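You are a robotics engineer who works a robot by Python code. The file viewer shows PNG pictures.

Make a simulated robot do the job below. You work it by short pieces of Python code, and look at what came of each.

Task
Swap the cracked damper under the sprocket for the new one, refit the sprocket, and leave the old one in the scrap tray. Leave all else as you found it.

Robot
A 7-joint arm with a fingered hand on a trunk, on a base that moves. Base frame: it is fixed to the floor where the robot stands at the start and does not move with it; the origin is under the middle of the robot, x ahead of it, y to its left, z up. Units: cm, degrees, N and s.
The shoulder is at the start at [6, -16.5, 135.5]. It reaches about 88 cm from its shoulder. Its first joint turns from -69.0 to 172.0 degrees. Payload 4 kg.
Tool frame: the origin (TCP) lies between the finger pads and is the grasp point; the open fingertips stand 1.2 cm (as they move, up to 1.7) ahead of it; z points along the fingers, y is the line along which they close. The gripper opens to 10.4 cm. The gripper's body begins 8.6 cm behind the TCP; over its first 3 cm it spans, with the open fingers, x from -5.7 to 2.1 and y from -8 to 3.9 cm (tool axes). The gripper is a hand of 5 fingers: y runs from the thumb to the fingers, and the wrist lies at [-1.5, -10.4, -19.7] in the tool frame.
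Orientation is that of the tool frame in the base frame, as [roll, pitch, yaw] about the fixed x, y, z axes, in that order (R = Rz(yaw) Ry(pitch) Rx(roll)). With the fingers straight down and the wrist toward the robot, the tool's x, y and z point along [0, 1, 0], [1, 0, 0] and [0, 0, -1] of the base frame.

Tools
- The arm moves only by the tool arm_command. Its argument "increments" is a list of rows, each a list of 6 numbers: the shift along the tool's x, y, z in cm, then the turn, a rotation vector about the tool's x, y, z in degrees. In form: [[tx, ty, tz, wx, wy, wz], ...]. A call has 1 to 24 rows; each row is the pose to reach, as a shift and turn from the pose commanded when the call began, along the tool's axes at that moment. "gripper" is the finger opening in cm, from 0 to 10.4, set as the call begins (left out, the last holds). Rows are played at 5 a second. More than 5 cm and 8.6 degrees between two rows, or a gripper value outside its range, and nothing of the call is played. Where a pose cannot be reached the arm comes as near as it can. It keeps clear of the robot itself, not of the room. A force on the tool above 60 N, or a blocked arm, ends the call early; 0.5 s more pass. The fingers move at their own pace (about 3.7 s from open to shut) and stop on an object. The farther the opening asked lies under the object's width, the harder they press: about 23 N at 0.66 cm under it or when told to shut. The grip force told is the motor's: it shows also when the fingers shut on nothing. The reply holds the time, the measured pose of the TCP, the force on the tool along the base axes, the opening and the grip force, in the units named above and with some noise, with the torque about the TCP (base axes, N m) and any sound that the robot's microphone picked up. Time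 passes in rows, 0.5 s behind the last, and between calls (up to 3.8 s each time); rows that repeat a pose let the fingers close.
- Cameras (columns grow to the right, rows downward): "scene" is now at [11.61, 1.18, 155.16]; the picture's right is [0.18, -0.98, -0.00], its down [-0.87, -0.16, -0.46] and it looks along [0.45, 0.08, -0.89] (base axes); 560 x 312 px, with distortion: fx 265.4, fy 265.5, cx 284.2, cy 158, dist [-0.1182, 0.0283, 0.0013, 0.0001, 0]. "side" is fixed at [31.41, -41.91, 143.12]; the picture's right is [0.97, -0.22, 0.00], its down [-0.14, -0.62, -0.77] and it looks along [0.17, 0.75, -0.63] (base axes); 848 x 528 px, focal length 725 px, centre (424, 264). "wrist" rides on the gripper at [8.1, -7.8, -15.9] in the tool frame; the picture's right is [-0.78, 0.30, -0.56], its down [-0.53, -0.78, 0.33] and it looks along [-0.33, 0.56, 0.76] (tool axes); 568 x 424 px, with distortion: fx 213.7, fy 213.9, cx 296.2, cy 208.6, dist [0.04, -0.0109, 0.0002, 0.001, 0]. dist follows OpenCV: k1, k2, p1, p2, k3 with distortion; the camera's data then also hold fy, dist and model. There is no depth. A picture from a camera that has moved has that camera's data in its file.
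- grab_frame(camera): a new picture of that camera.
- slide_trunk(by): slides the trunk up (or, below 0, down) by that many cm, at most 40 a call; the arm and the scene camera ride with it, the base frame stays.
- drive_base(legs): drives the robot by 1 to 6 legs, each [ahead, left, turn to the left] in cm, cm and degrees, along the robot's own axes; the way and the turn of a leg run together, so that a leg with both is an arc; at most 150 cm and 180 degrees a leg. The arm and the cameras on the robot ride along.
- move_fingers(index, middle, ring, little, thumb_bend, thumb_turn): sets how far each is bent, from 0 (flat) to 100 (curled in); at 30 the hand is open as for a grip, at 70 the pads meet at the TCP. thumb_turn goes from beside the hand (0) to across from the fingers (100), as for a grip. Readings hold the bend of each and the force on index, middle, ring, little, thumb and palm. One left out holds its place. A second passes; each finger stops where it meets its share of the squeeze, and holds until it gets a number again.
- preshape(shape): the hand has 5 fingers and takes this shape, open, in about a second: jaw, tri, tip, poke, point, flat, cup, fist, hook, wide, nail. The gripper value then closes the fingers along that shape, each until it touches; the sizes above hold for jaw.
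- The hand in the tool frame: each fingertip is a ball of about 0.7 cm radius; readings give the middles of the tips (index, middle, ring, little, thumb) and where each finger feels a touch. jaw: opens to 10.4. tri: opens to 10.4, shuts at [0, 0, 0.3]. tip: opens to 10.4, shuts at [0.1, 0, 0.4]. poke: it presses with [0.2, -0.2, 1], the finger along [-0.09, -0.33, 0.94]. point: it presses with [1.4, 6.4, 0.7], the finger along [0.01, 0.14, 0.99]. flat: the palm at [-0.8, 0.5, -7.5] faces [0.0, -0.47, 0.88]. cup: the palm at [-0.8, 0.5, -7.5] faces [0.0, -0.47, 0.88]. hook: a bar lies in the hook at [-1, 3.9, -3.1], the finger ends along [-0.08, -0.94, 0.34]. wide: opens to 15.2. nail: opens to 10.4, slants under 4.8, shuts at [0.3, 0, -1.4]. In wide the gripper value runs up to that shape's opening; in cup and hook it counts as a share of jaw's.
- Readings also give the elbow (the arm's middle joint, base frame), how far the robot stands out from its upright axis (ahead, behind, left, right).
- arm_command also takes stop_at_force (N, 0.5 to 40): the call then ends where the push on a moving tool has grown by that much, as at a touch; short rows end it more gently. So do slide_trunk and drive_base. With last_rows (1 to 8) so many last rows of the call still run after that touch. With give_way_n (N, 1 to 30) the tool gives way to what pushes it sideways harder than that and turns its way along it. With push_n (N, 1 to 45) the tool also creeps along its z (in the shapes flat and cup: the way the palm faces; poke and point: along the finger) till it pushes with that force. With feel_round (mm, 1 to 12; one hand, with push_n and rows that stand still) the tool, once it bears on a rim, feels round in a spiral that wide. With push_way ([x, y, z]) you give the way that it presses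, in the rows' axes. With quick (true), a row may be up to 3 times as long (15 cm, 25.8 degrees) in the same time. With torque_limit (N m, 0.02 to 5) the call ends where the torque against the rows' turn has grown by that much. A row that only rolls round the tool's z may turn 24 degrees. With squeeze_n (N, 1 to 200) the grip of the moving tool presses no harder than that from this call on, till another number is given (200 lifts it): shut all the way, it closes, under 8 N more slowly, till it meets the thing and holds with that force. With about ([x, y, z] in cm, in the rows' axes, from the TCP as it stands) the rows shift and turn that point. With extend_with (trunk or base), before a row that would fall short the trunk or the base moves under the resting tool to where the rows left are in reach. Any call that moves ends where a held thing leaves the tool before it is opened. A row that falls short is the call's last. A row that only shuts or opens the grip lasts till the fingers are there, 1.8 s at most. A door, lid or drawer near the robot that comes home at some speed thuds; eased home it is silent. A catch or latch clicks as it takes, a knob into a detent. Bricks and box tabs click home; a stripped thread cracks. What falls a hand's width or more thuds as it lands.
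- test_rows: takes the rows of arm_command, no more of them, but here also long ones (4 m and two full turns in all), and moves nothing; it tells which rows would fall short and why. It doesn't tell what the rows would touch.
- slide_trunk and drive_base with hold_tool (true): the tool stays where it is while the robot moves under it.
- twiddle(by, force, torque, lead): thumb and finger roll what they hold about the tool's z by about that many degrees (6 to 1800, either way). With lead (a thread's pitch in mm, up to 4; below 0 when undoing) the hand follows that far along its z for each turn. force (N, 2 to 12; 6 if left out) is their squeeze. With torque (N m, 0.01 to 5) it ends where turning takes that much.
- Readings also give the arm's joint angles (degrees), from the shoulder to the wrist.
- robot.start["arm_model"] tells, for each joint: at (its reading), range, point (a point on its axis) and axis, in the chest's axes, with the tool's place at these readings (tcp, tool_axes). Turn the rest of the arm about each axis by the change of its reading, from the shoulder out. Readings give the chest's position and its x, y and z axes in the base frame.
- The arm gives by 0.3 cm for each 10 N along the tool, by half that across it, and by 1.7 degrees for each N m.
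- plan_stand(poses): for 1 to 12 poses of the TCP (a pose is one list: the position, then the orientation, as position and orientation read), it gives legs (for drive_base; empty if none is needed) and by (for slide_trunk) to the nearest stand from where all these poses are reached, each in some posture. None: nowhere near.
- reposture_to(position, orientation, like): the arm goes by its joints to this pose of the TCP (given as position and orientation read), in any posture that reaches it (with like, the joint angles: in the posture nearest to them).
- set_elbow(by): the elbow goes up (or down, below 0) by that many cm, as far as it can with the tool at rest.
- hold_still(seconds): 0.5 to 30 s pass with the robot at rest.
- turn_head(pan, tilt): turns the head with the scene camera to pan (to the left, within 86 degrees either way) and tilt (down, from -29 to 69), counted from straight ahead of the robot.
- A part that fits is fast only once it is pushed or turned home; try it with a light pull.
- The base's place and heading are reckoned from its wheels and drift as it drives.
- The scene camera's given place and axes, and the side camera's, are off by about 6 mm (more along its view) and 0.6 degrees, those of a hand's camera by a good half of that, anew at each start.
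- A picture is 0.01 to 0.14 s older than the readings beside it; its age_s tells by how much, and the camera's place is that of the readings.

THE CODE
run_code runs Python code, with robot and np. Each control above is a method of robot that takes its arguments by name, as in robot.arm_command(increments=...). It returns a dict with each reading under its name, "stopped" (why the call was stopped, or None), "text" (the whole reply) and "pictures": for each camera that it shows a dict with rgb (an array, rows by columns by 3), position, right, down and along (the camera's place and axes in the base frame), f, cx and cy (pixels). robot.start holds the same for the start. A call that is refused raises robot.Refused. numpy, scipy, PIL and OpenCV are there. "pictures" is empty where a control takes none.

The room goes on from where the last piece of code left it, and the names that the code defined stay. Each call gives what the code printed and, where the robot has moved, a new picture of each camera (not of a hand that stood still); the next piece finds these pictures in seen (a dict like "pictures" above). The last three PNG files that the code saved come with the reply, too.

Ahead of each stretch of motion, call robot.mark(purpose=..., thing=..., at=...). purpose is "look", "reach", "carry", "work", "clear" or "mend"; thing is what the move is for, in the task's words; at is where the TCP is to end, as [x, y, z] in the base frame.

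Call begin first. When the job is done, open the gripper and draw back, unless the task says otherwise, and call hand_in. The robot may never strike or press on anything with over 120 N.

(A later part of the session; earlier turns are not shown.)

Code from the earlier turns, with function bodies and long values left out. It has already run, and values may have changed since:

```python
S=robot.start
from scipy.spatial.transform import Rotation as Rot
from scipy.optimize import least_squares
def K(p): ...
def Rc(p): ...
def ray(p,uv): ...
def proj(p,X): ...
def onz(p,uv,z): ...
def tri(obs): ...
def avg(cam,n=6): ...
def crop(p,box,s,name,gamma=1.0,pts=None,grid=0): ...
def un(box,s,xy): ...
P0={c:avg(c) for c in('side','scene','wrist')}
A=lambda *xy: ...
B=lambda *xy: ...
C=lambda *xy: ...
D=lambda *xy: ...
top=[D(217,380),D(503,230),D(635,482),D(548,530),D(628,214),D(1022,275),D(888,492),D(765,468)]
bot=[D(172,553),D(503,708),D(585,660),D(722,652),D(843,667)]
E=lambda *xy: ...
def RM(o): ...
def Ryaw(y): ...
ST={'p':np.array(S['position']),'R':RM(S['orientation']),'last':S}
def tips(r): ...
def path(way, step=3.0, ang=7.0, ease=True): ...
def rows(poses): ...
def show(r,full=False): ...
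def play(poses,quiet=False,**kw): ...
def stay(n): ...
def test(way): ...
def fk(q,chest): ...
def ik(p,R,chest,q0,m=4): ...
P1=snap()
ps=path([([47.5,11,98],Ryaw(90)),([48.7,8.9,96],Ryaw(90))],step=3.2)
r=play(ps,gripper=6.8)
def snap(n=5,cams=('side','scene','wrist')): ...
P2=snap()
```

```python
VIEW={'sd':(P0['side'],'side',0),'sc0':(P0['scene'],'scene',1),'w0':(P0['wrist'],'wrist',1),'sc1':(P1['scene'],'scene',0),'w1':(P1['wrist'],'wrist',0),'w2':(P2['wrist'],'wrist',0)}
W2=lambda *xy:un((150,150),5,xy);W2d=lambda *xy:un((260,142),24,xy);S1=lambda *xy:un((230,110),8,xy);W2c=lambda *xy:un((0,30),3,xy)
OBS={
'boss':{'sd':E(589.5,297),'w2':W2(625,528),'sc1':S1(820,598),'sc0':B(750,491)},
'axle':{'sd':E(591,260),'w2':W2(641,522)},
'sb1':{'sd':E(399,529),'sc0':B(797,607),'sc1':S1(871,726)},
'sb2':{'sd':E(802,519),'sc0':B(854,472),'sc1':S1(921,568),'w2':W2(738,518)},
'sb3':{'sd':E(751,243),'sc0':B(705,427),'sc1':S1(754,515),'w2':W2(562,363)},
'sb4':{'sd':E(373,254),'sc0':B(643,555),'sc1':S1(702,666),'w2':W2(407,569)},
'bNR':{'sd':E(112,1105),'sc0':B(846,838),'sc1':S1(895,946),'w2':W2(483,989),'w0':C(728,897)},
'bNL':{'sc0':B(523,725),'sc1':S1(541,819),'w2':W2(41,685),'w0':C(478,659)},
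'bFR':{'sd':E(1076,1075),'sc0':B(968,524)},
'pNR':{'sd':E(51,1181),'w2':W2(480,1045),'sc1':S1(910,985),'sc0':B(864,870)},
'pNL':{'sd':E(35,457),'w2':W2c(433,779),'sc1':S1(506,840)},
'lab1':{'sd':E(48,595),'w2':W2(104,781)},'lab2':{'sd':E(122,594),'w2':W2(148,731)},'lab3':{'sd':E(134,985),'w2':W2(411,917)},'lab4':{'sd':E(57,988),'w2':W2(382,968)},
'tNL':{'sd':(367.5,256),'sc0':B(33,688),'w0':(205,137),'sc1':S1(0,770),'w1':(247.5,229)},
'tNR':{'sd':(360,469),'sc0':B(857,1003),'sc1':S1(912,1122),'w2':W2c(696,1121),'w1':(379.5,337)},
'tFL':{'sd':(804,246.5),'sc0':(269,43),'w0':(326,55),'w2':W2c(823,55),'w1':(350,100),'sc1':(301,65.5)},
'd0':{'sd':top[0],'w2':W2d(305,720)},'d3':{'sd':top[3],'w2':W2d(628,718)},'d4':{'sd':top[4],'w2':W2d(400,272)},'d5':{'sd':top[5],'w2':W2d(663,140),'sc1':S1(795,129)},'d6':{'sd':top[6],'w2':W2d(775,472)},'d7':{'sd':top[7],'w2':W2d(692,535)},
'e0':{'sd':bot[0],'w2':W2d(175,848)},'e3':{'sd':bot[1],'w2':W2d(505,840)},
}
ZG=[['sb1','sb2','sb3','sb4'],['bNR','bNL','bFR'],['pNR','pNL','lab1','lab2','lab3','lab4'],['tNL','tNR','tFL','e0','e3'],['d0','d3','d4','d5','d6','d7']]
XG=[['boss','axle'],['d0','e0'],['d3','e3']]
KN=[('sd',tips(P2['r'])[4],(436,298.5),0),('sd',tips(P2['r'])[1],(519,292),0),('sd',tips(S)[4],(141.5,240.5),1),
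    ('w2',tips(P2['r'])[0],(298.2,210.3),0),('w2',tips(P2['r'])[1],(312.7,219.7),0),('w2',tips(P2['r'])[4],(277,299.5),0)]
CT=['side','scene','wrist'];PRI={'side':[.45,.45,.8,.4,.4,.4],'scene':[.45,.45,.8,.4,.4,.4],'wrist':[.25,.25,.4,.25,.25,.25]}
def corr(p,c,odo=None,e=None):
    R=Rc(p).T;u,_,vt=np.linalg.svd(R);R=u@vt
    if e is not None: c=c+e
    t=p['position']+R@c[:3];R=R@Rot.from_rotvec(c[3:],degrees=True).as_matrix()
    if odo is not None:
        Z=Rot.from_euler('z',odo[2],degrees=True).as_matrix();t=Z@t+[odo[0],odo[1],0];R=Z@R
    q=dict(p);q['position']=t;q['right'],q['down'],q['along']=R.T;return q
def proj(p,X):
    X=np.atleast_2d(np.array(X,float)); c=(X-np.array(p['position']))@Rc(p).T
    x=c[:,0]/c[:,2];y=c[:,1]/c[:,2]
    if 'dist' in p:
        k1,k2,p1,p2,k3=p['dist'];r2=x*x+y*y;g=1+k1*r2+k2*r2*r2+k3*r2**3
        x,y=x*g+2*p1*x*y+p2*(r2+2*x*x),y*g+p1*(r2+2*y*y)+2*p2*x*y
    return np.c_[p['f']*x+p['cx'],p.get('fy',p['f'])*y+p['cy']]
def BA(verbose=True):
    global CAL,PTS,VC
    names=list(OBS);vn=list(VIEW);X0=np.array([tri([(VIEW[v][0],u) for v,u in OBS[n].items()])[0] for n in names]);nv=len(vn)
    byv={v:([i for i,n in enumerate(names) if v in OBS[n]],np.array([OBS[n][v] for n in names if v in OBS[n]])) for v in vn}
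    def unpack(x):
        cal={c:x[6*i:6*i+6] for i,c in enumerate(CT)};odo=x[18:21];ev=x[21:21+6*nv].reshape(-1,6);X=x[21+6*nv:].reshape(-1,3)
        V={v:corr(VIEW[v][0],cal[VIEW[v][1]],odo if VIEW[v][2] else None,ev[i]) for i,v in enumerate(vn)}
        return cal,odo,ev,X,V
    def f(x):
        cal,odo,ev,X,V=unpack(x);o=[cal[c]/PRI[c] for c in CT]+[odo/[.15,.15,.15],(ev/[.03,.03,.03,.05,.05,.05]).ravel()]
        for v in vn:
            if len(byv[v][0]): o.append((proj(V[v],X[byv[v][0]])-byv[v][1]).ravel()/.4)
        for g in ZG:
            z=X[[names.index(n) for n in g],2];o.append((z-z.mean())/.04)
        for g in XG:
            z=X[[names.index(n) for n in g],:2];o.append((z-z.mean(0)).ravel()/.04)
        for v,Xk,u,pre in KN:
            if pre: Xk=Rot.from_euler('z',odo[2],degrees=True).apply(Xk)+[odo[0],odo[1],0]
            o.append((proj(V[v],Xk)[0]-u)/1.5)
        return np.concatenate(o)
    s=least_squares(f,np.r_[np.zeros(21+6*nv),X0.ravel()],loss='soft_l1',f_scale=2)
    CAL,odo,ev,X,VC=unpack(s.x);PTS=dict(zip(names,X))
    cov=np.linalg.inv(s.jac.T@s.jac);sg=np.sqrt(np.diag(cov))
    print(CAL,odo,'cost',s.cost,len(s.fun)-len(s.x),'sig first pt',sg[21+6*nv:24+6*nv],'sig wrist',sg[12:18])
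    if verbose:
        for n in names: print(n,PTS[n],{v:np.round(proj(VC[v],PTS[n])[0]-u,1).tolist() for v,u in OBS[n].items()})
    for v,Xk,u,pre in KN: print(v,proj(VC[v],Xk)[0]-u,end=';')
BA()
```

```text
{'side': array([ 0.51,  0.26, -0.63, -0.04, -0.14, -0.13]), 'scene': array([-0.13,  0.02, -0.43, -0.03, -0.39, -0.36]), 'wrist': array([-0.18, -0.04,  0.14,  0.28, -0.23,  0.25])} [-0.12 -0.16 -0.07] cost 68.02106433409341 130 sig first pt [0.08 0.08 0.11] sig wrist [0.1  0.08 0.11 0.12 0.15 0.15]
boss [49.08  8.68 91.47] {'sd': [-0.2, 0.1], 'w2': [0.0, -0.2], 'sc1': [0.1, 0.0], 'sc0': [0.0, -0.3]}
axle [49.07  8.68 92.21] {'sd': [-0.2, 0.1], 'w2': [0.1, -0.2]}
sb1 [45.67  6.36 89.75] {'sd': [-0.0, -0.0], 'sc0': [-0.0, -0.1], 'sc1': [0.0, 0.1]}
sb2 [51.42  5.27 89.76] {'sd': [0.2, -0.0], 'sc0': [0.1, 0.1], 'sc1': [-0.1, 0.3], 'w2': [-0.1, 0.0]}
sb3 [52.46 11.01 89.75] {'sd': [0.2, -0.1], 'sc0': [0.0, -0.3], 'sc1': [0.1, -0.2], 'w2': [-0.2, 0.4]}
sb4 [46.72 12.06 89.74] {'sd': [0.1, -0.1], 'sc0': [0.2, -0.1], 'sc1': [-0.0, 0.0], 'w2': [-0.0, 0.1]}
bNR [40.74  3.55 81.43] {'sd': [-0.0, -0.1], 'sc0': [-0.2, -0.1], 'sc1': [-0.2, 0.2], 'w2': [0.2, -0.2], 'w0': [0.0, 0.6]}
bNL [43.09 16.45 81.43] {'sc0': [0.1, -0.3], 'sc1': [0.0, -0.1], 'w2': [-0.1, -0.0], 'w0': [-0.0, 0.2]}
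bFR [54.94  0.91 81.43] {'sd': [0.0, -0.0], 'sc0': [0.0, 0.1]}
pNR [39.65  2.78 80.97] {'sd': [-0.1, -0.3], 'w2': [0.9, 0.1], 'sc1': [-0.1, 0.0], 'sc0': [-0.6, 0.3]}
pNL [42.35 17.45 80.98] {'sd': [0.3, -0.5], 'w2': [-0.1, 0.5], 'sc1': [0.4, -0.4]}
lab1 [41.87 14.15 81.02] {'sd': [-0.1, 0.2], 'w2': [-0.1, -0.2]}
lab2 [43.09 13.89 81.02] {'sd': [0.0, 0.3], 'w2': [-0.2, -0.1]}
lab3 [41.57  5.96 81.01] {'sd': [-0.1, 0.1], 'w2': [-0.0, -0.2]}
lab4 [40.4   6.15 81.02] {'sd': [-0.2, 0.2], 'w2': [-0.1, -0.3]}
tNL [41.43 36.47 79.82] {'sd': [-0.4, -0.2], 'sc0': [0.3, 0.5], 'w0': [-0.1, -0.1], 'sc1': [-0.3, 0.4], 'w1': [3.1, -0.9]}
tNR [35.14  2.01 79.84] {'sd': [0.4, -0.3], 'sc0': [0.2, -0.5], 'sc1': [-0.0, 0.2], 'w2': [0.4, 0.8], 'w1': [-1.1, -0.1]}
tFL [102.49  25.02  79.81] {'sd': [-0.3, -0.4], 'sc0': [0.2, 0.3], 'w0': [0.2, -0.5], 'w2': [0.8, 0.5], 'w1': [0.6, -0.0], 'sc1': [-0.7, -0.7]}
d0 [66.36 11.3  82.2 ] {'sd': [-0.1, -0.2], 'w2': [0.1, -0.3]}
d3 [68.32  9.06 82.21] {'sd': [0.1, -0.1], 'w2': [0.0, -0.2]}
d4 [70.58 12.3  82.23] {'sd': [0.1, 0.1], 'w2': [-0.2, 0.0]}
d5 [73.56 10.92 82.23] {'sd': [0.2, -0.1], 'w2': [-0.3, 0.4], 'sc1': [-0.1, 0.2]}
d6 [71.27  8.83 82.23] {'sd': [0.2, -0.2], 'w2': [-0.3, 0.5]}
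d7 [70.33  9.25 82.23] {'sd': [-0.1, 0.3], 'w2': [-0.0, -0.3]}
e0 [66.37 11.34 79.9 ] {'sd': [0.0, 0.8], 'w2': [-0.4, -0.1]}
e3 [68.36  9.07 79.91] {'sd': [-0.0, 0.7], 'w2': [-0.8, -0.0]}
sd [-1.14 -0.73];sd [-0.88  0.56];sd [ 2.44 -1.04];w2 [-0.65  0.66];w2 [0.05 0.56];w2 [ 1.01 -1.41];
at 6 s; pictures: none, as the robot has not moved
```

```python
SD=VC['sd']
for z in(89,89.1,89.2): print(z,(onz(SD,E(576,77),z)+onz(SD,E(587,808),z))/2)
HUB=np.array([49.07,8.68])
robot.mark(purpose='reach',thing='sprocket',at=[49.05,8.7,90.6])
r=play(path([([49.07,8.72,93.5],Ryaw(82)),([49.07,8.72,90.65],Ryaw(80))],step=1.2),stop_at_force=6)
P3=snap(3)
crop(P3['wrist'],(150,150,400,400),5,'a.png',0.7,grid=20)
crop(P3['side'],(395,240,565,420),7,'b.png',0.7,grid=10)
```

```text
89 [49.11  8.73 89.  ]
89.1 [49.08  8.64 89.1 ]
89.2 [49.05  8.54 89.2 ]
time: 8.9
position: [49.05, 8.76, 90.35]
orientation: [-179.6, -0.2, 80.4]
ft_force: [-0.4, -0.1, 0.1]
ft_torque: [-0.01, 0.02, 0.03]
finger_gap: 6.81
finger_force: 0.0
shape: tri
bend: [44.0, 44.0, 95.0, 96.0, 44.0, 99.0]
finger forces: [0.0, 0.0, 0.1, 0.1, 0.1, 0.1]
fingertips: [[0.94, 4.03, 0.47], [-1.0, 4.1, 0.41], [-2.48, -0.73, -5.5], [-3.71, -0.85, -6.24], [-0.05, -4.16, 0.32]]
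joint angles: [6.7, 29.8, -51.1, 122.4, -9.7, -86.7, 65.9]
elbow: [21.49, -17.67, 105.65]
joints allow a turn about the tool's z of: [70.0, -280.0]
chest position: [10.79, 14.34, 135.48]
stopped: None
at 9 s; pictures: scene, wrist, side, a.png, b.png
```

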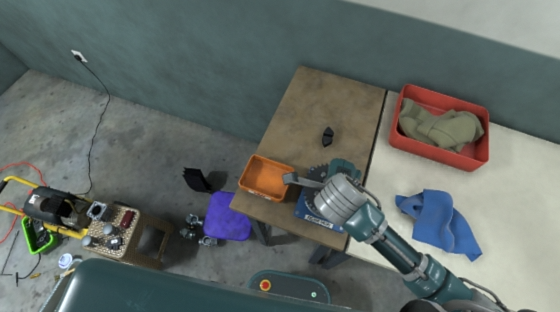

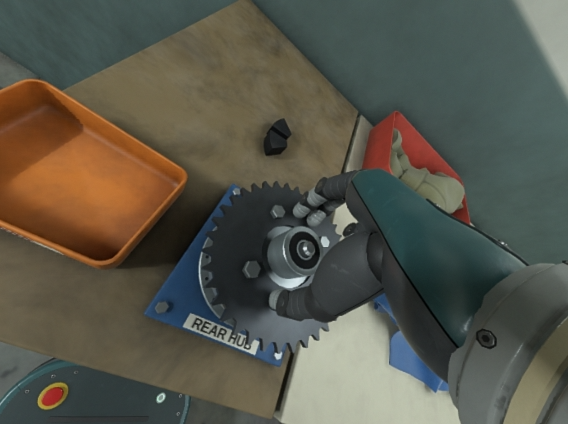

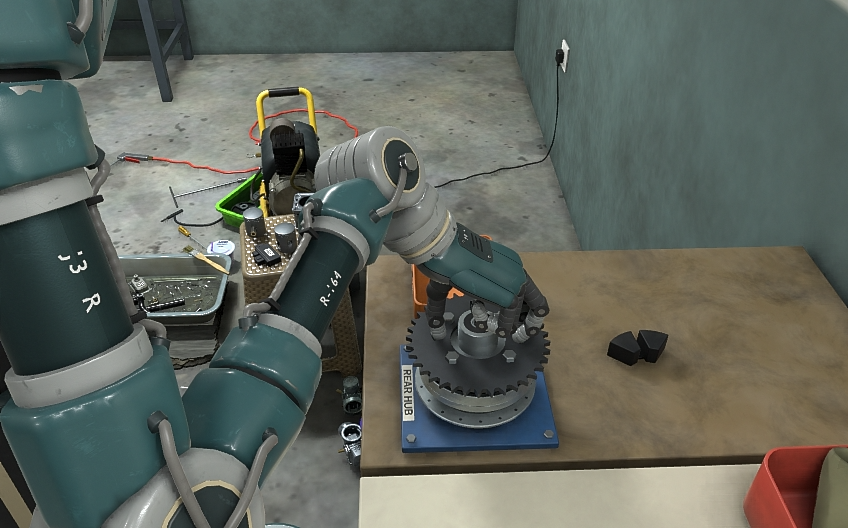

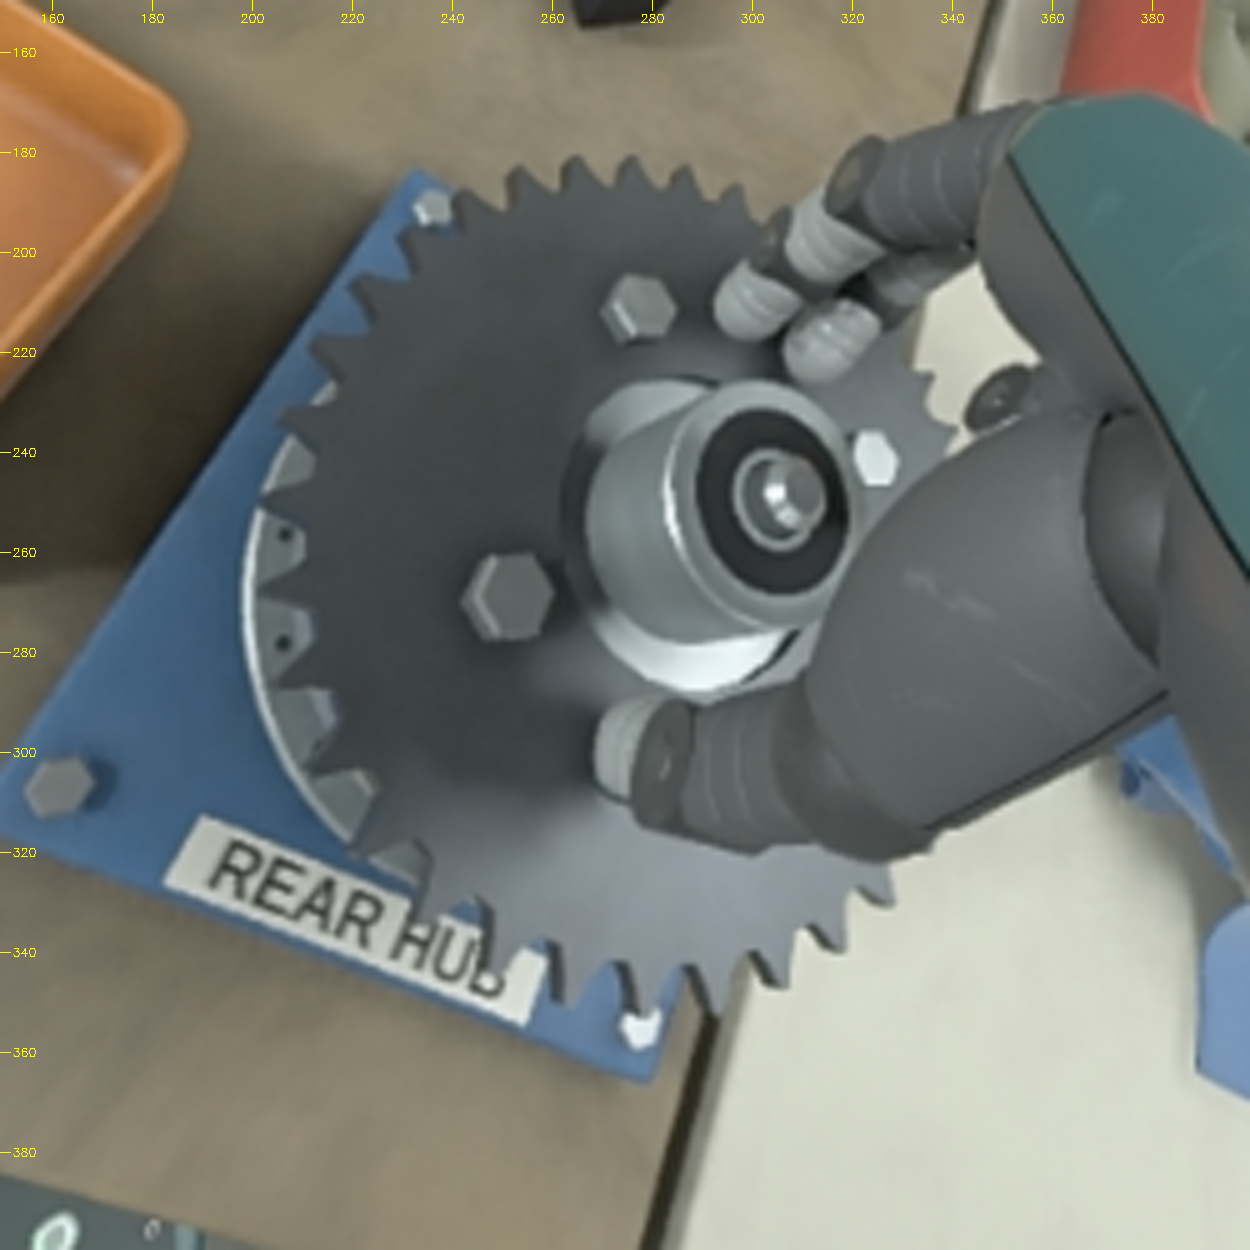

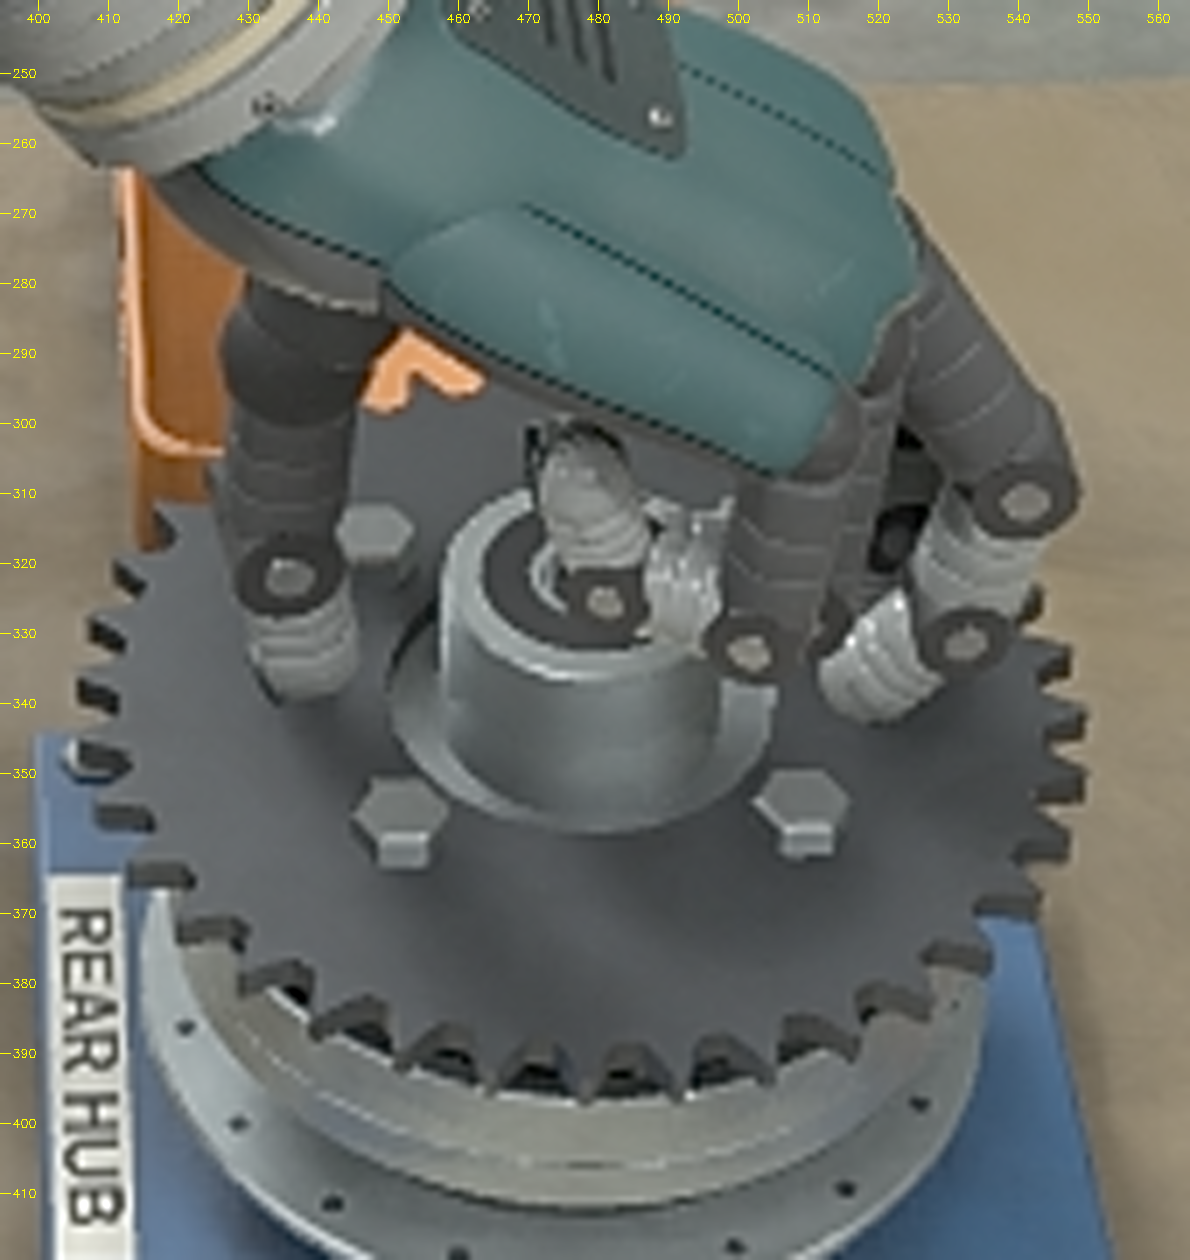

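```python
def cam(P,c): return corr(P[c],CAL[c])
W3=lambda *xy:un((150,150),5,xy)
VIEW['w3']=(P3['wrist'],'wrist',0)
for n,u in {'axle':(798,491),'sb2':(877,458),'sb3':(647,304),'sb4':(516,595),'bNL':(58,786),'pNR':(652,1083),'lab1':(163,884),'lab2':(201,815),'lab4':(526,1025)}.items():
    print(n,proj(cam(P3,'wrist'),PTS[n])[0]-W3(*u)); OBS[n]['w3']=W3(*u)
r=play(stay(4),gripper=2.5)
P4=snap(3,('side','wrist'))
crop(P4['wrist'],(150,150,400,400),5,'a.png',0.7,grid=20)
```

```text
axle [-0.24 -0.1 ]
sb2 [-0.79  0.2 ]
sb3 [-0.26  0.85]
sb4 [ 0.04 -0.16]
bNL [1.42 0.03]
pNR [ 0.47 -0.55]
lab1 [ 0.41 -0.59]
lab2 [ 1.02 -0.64]
lab4 [ 0.31 -0.72]
time: 11.0
position: [49.07, 8.79, 90.37]
orientation: [-179.8, -0.2, 80.2]
ft_force: [0.8, 1.5, 0.5]
mean force: [0.11, 0.02, 0.0]
ft_torque: [-0.02, -0.06, -0.02]
finger_gap: 3.01
finger_force: 18.9
shape: tri
bend: [58.0, 58.0, 100.0, 100.0, 56.0, 100.0]
finger forces: [8.9, 8.9, 0.0, 0.0, 16.8, 0.0]
fingertips: [[0.86, 2.22, 0.4], [-0.95, 2.28, 0.39], [-2.5, -0.63, -6.46], [-3.65, -0.61, -7.01], [0.1, -2.58, 0.27]]
touch: [[0.77, 1.83, 0.4], [-0.78, 1.93, 0.34], -, -, [-0.07, -2.1, 0.38]]
joint angles: [6.6, 29.8, -51.1, 122.5, -9.9, -86.7, 65.9]
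elbow: [21.49, -17.67, 105.65]
joints allow a turn about the tool's z of: [70.0, -280.0]
chest position: [10.81, 14.35, 135.49]
stopped: None
at 11 s; pictures: scene, wrist, side, a.png
```

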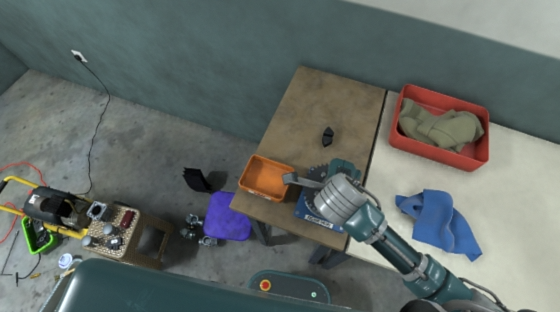

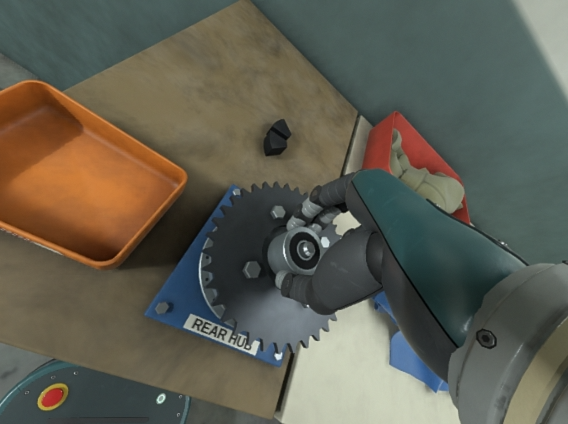

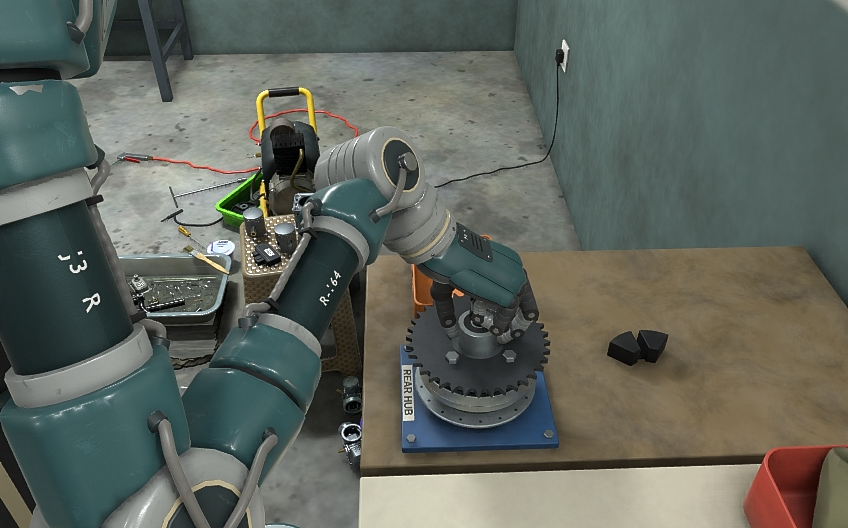

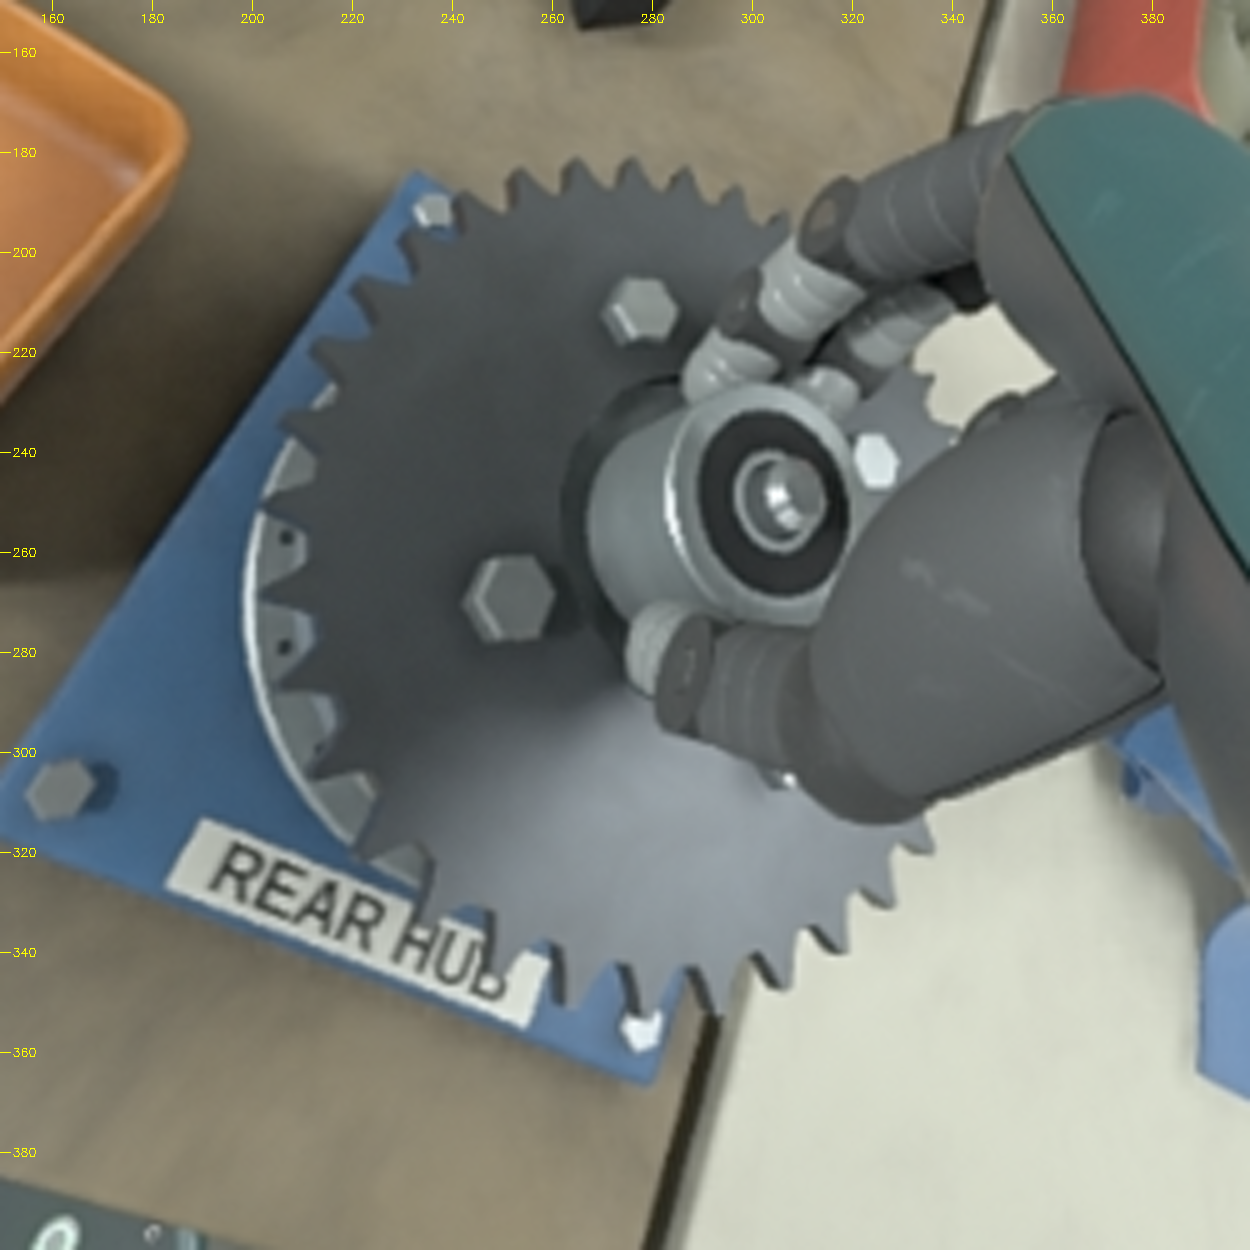

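```python
GRIP_SPR=(np.array([49.07,8.78,90.37]),RM([-179.8,-0.2,80.2]))
ST['p'],ST['R']=GRIP_SPR[0].copy(),GRIP_SPR[1].copy()
robot.mark(purpose='carry',thing='sprocket',at=[80,2,84.5])
ps=[(GRIP_SPR[0]+[0,0,d],GRIP_SPR[1]) for d in(.2,.5,.9,1.4,1.9,2.4,3.0,3.6,4.3,5.2,6.4,7.6,8.6)]
r=play(ps,gripper=0,stop_at_force=25)
P5=snap(4)
crop(P5['wrist'],(150,150,400,400),5,'a.png',0.7,grid=20)
crop(P5['side'],(385,220,575,460),5,'b.png',0.6,grid=10)
```

```text
time: 15.2
position: [49.16, 8.71, 99.1]
orientation: [-179.7, -0.2, 80.3]
ft_force: [-0.2, 0.4, -6.5]
ft_torque: [0.0, -0.01, -0.01]
finger_gap: 2.93
finger_force: 23.1
shape: tri
bend: [58.0, 58.0, 100.0, 100.0, 56.0, 100.0]
finger forces: [10.8, 10.8, 0.0, 0.1, 20.8, 0.1]
fingertips: [[1.02, 2.26, 0.41], [-0.81, 2.28, 0.45], [-2.51, -0.49, -6.62], [-3.78, -0.55, -7.06], [0.1, -2.58, 0.27]]
touch: [[0.91, 1.79, 0.44], [-0.69, 1.89, 0.45], -, -, [-0.01, -2.07, 0.32]]
joint angles: [12.2, 27.8, -47.7, 133.9, -4.5, -102.2, 60.6]
elbow: [24.6, -16.42, 105.69]
joints allow a turn about the tool's z of: [50.0, -280.0]
chest position: [10.85, 14.27, 135.5]
stopped: None
at 15 s; pictures: scene, wrist, side, a.png, b.png
```

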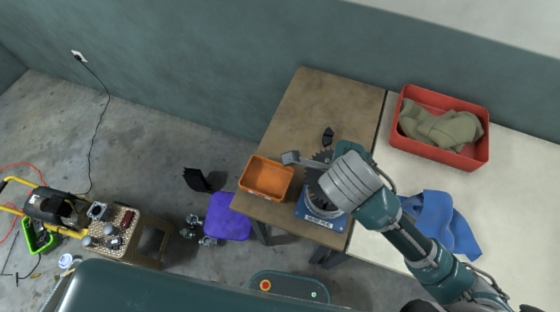

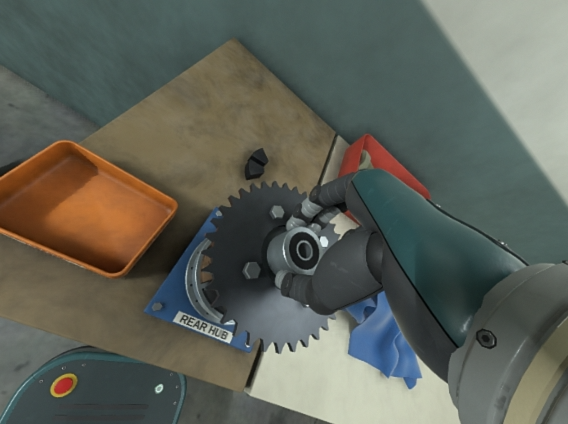

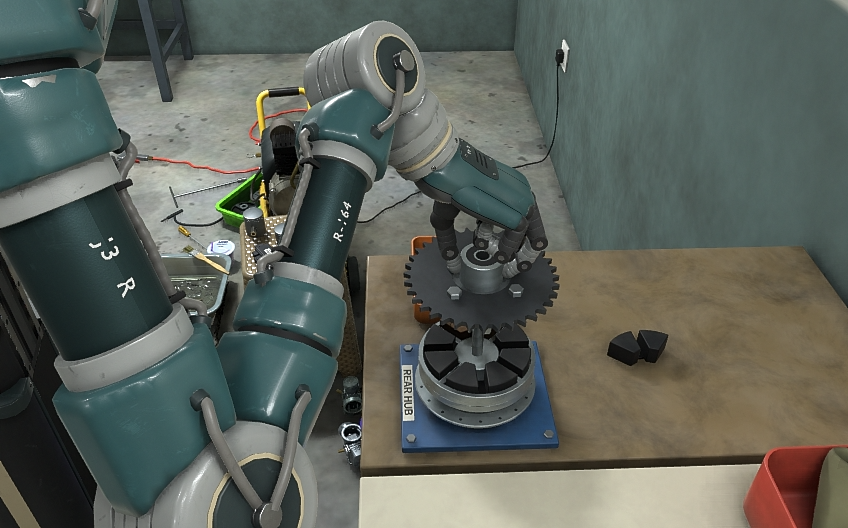

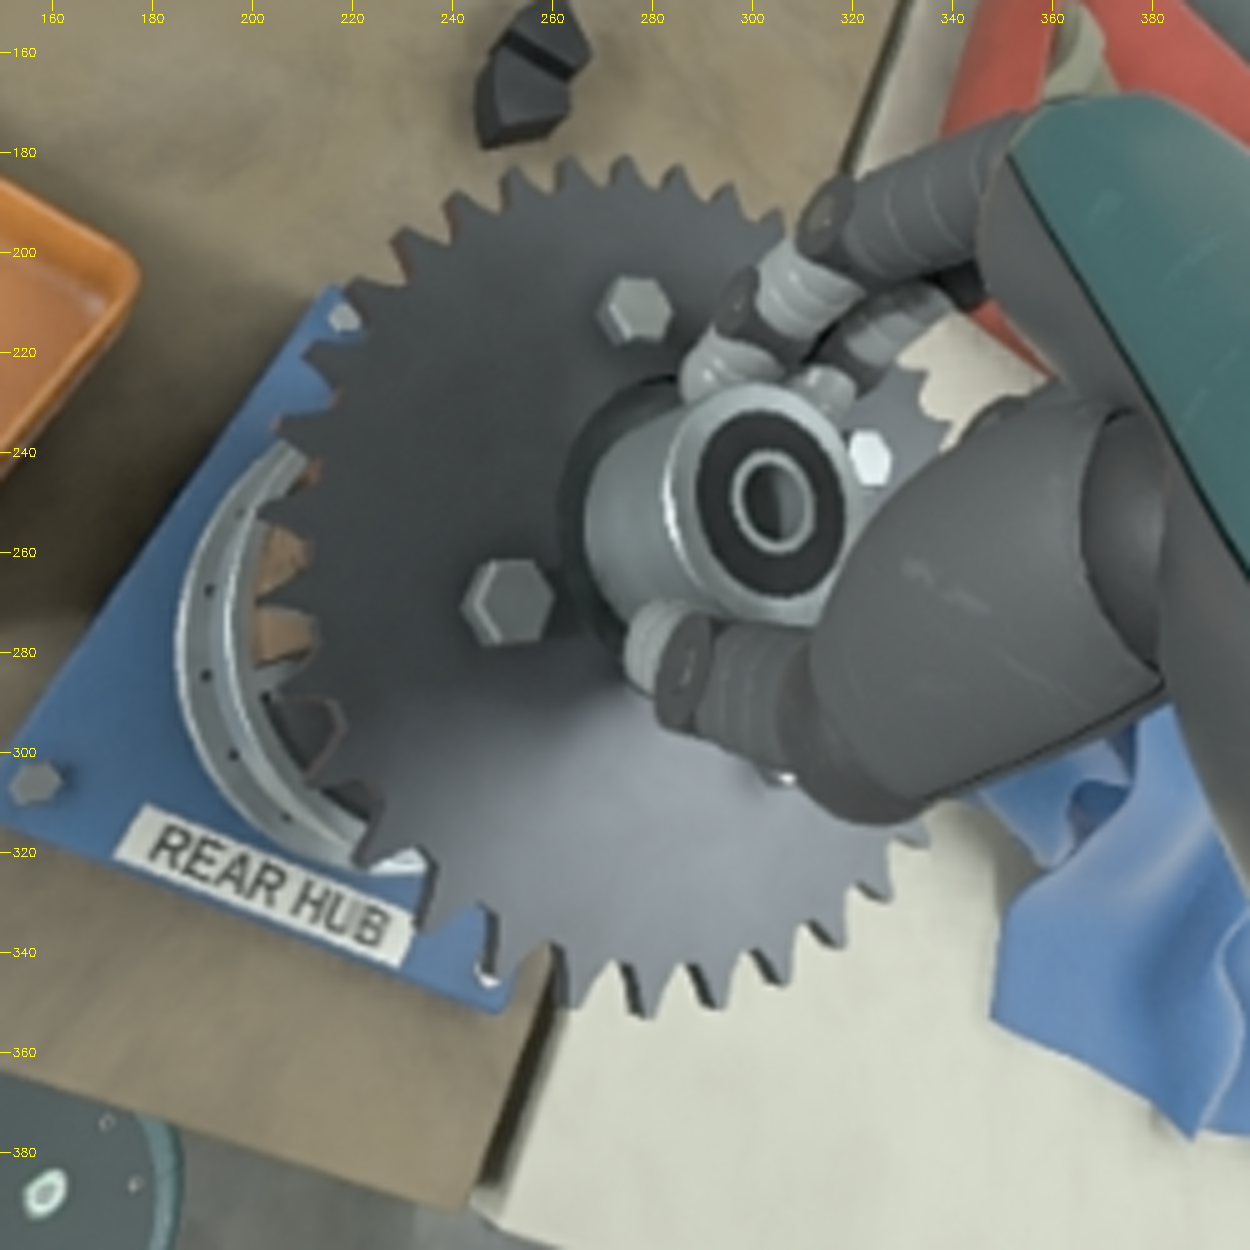

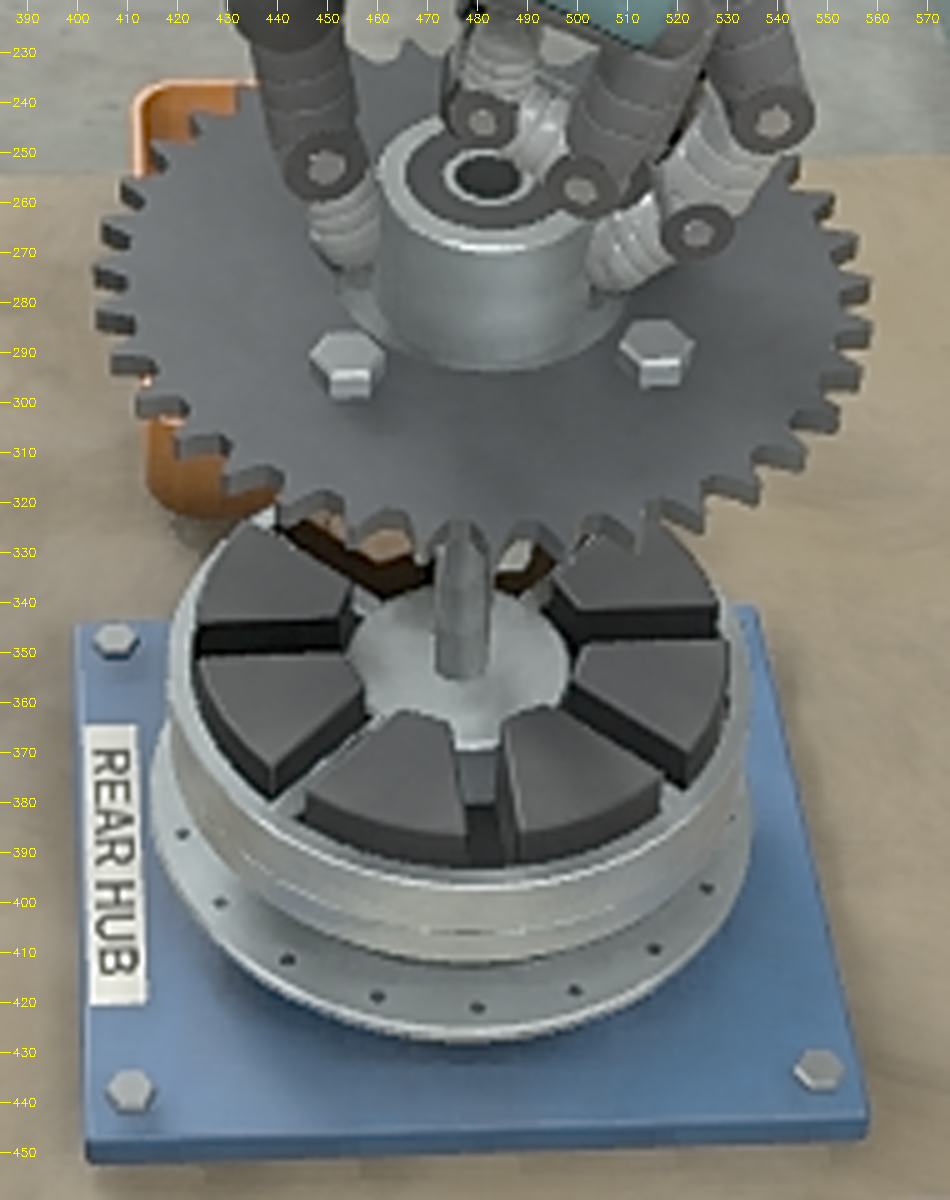

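```python
robot.mark(purpose='carry',thing='sprocket',at=[80.5,2.5,84.5])
R0=GRIP_SPR[1]
ps=path([([58,7,99.2],R0),([70,4.5,97],R0),([78,2.8,92],R0),([80.5,2.5,87.3],R0)],step=2.8)
print(robot.test_rows(increments=rows(ps+[(np.array([80.5,2.5,83]),R0)]))['text'])
```

```text
every row is in reach
fingertips at the last pose, as now bent (base frame): [[82.9, 2.9, 83.0], [82.7, 1.1, 83.0], [79.6, -0.1, 90.0], [79.4, -1.2, 90.5], [78.0, 2.9, 83.1]]
at 15 s; pictures: scene, wrist, side
```

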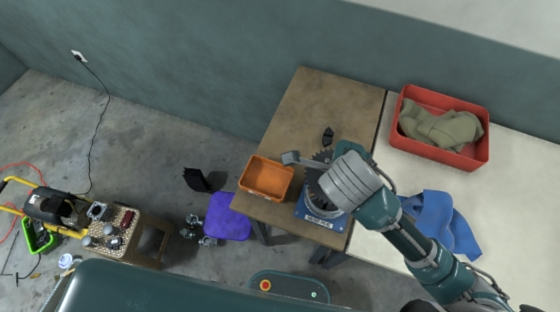

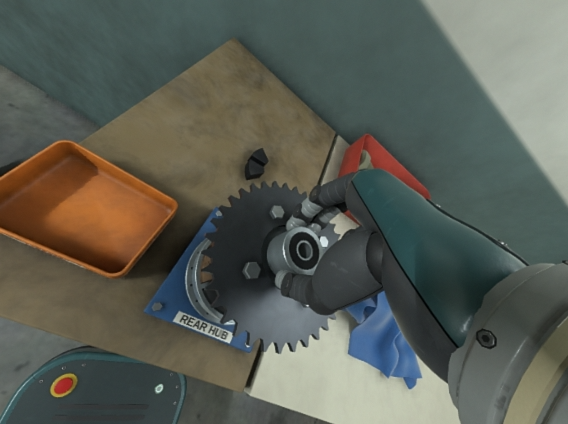

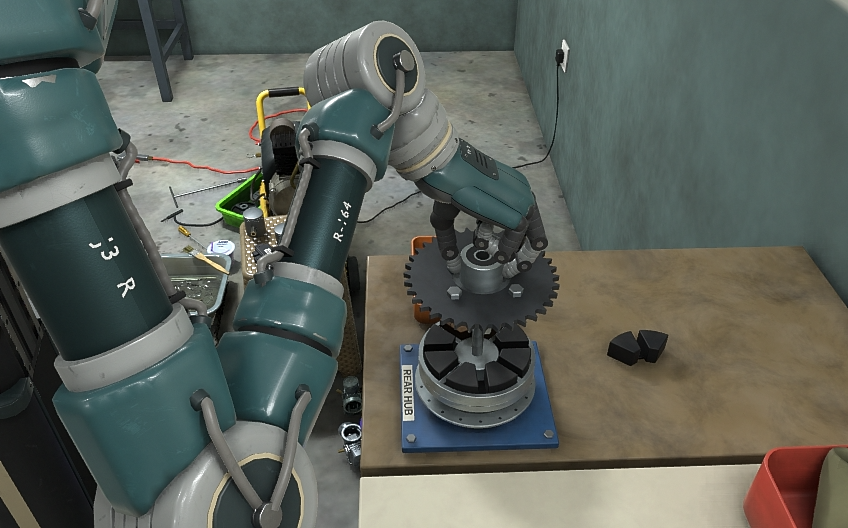

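```python
print('red rim',tri([(SD,(770,449)),(VC['sc1'],(391,140))]))
r=play(ps,quiet=True); print(r['position'],r['ft_force'],r['stopped'])
if not r['stopped']:
    r=play([(np.array([80.5,2.5,z]),R0) for z in np.r_[86.7,86.1,np.arange(85.6,82.9,-.25)]],stop_at_force=4)
P6=snap(5)
crop(P6['side'],(405,295,555,435),8,'b.png',0.6,grid=10)
crop(P6['scene'],(295,160,365,230),16,'c.png',0.6,grid=10)
```

```text
red rim (array([71.43, -9.04, 85.78]), [array([-14.9,   7.6]), array([ 1.1, -4.7])])
[80.69, 2.29, 87.67] [-0.3, 0.4, -6.9] None
time: 22.2
position: [80.58, 2.42, 84.15]
orientation: [-180.0, -0.1, 80.0]
ft_force: [-1.2, -0.6, -4.5]
ft_torque: [-0.03, 0.05, -0.01]
finger_gap: 2.93
finger_force: 23.2
shape: tri
bend: [59.0, 58.0, 100.0, 100.0, 56.0, 100.0]
finger forces: [10.8, 11.6, 0.0, 0.0, 21.6, 0.0]
fingertips: [[0.91, 2.21, 0.36], [-0.81, 2.28, 0.45], [-2.51, -0.49, -6.62], [-3.78, -0.55, -7.06], [0.1, -2.58, 0.27]]
touch: [[0.78, 1.88, 0.42], [-0.7, 1.94, 0.35], -, -, [-0.1, -2.06, 0.27]]
joint angles: [41.3, 10.8, -39.2, 48.7, 8.6, -49.5, 40.9]
elbow: [39.89, -6.74, 111.45]
joints allow a turn about the tool's z of: [40.0, -50.0]
chest position: [11.13, 14.37, 135.64]
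stopped in row 13: the force on the tool changed by as much as was asked; the commanded pose now lies on the row's line, as far along as the tool got
stopped: stopped in row 13: the force on the tool changed by as much as was asked; the commanded pose now lies on the row's line, as far along as the tool got
at 22 s; pictures: scene, wrist, side, b.png, c.png
```

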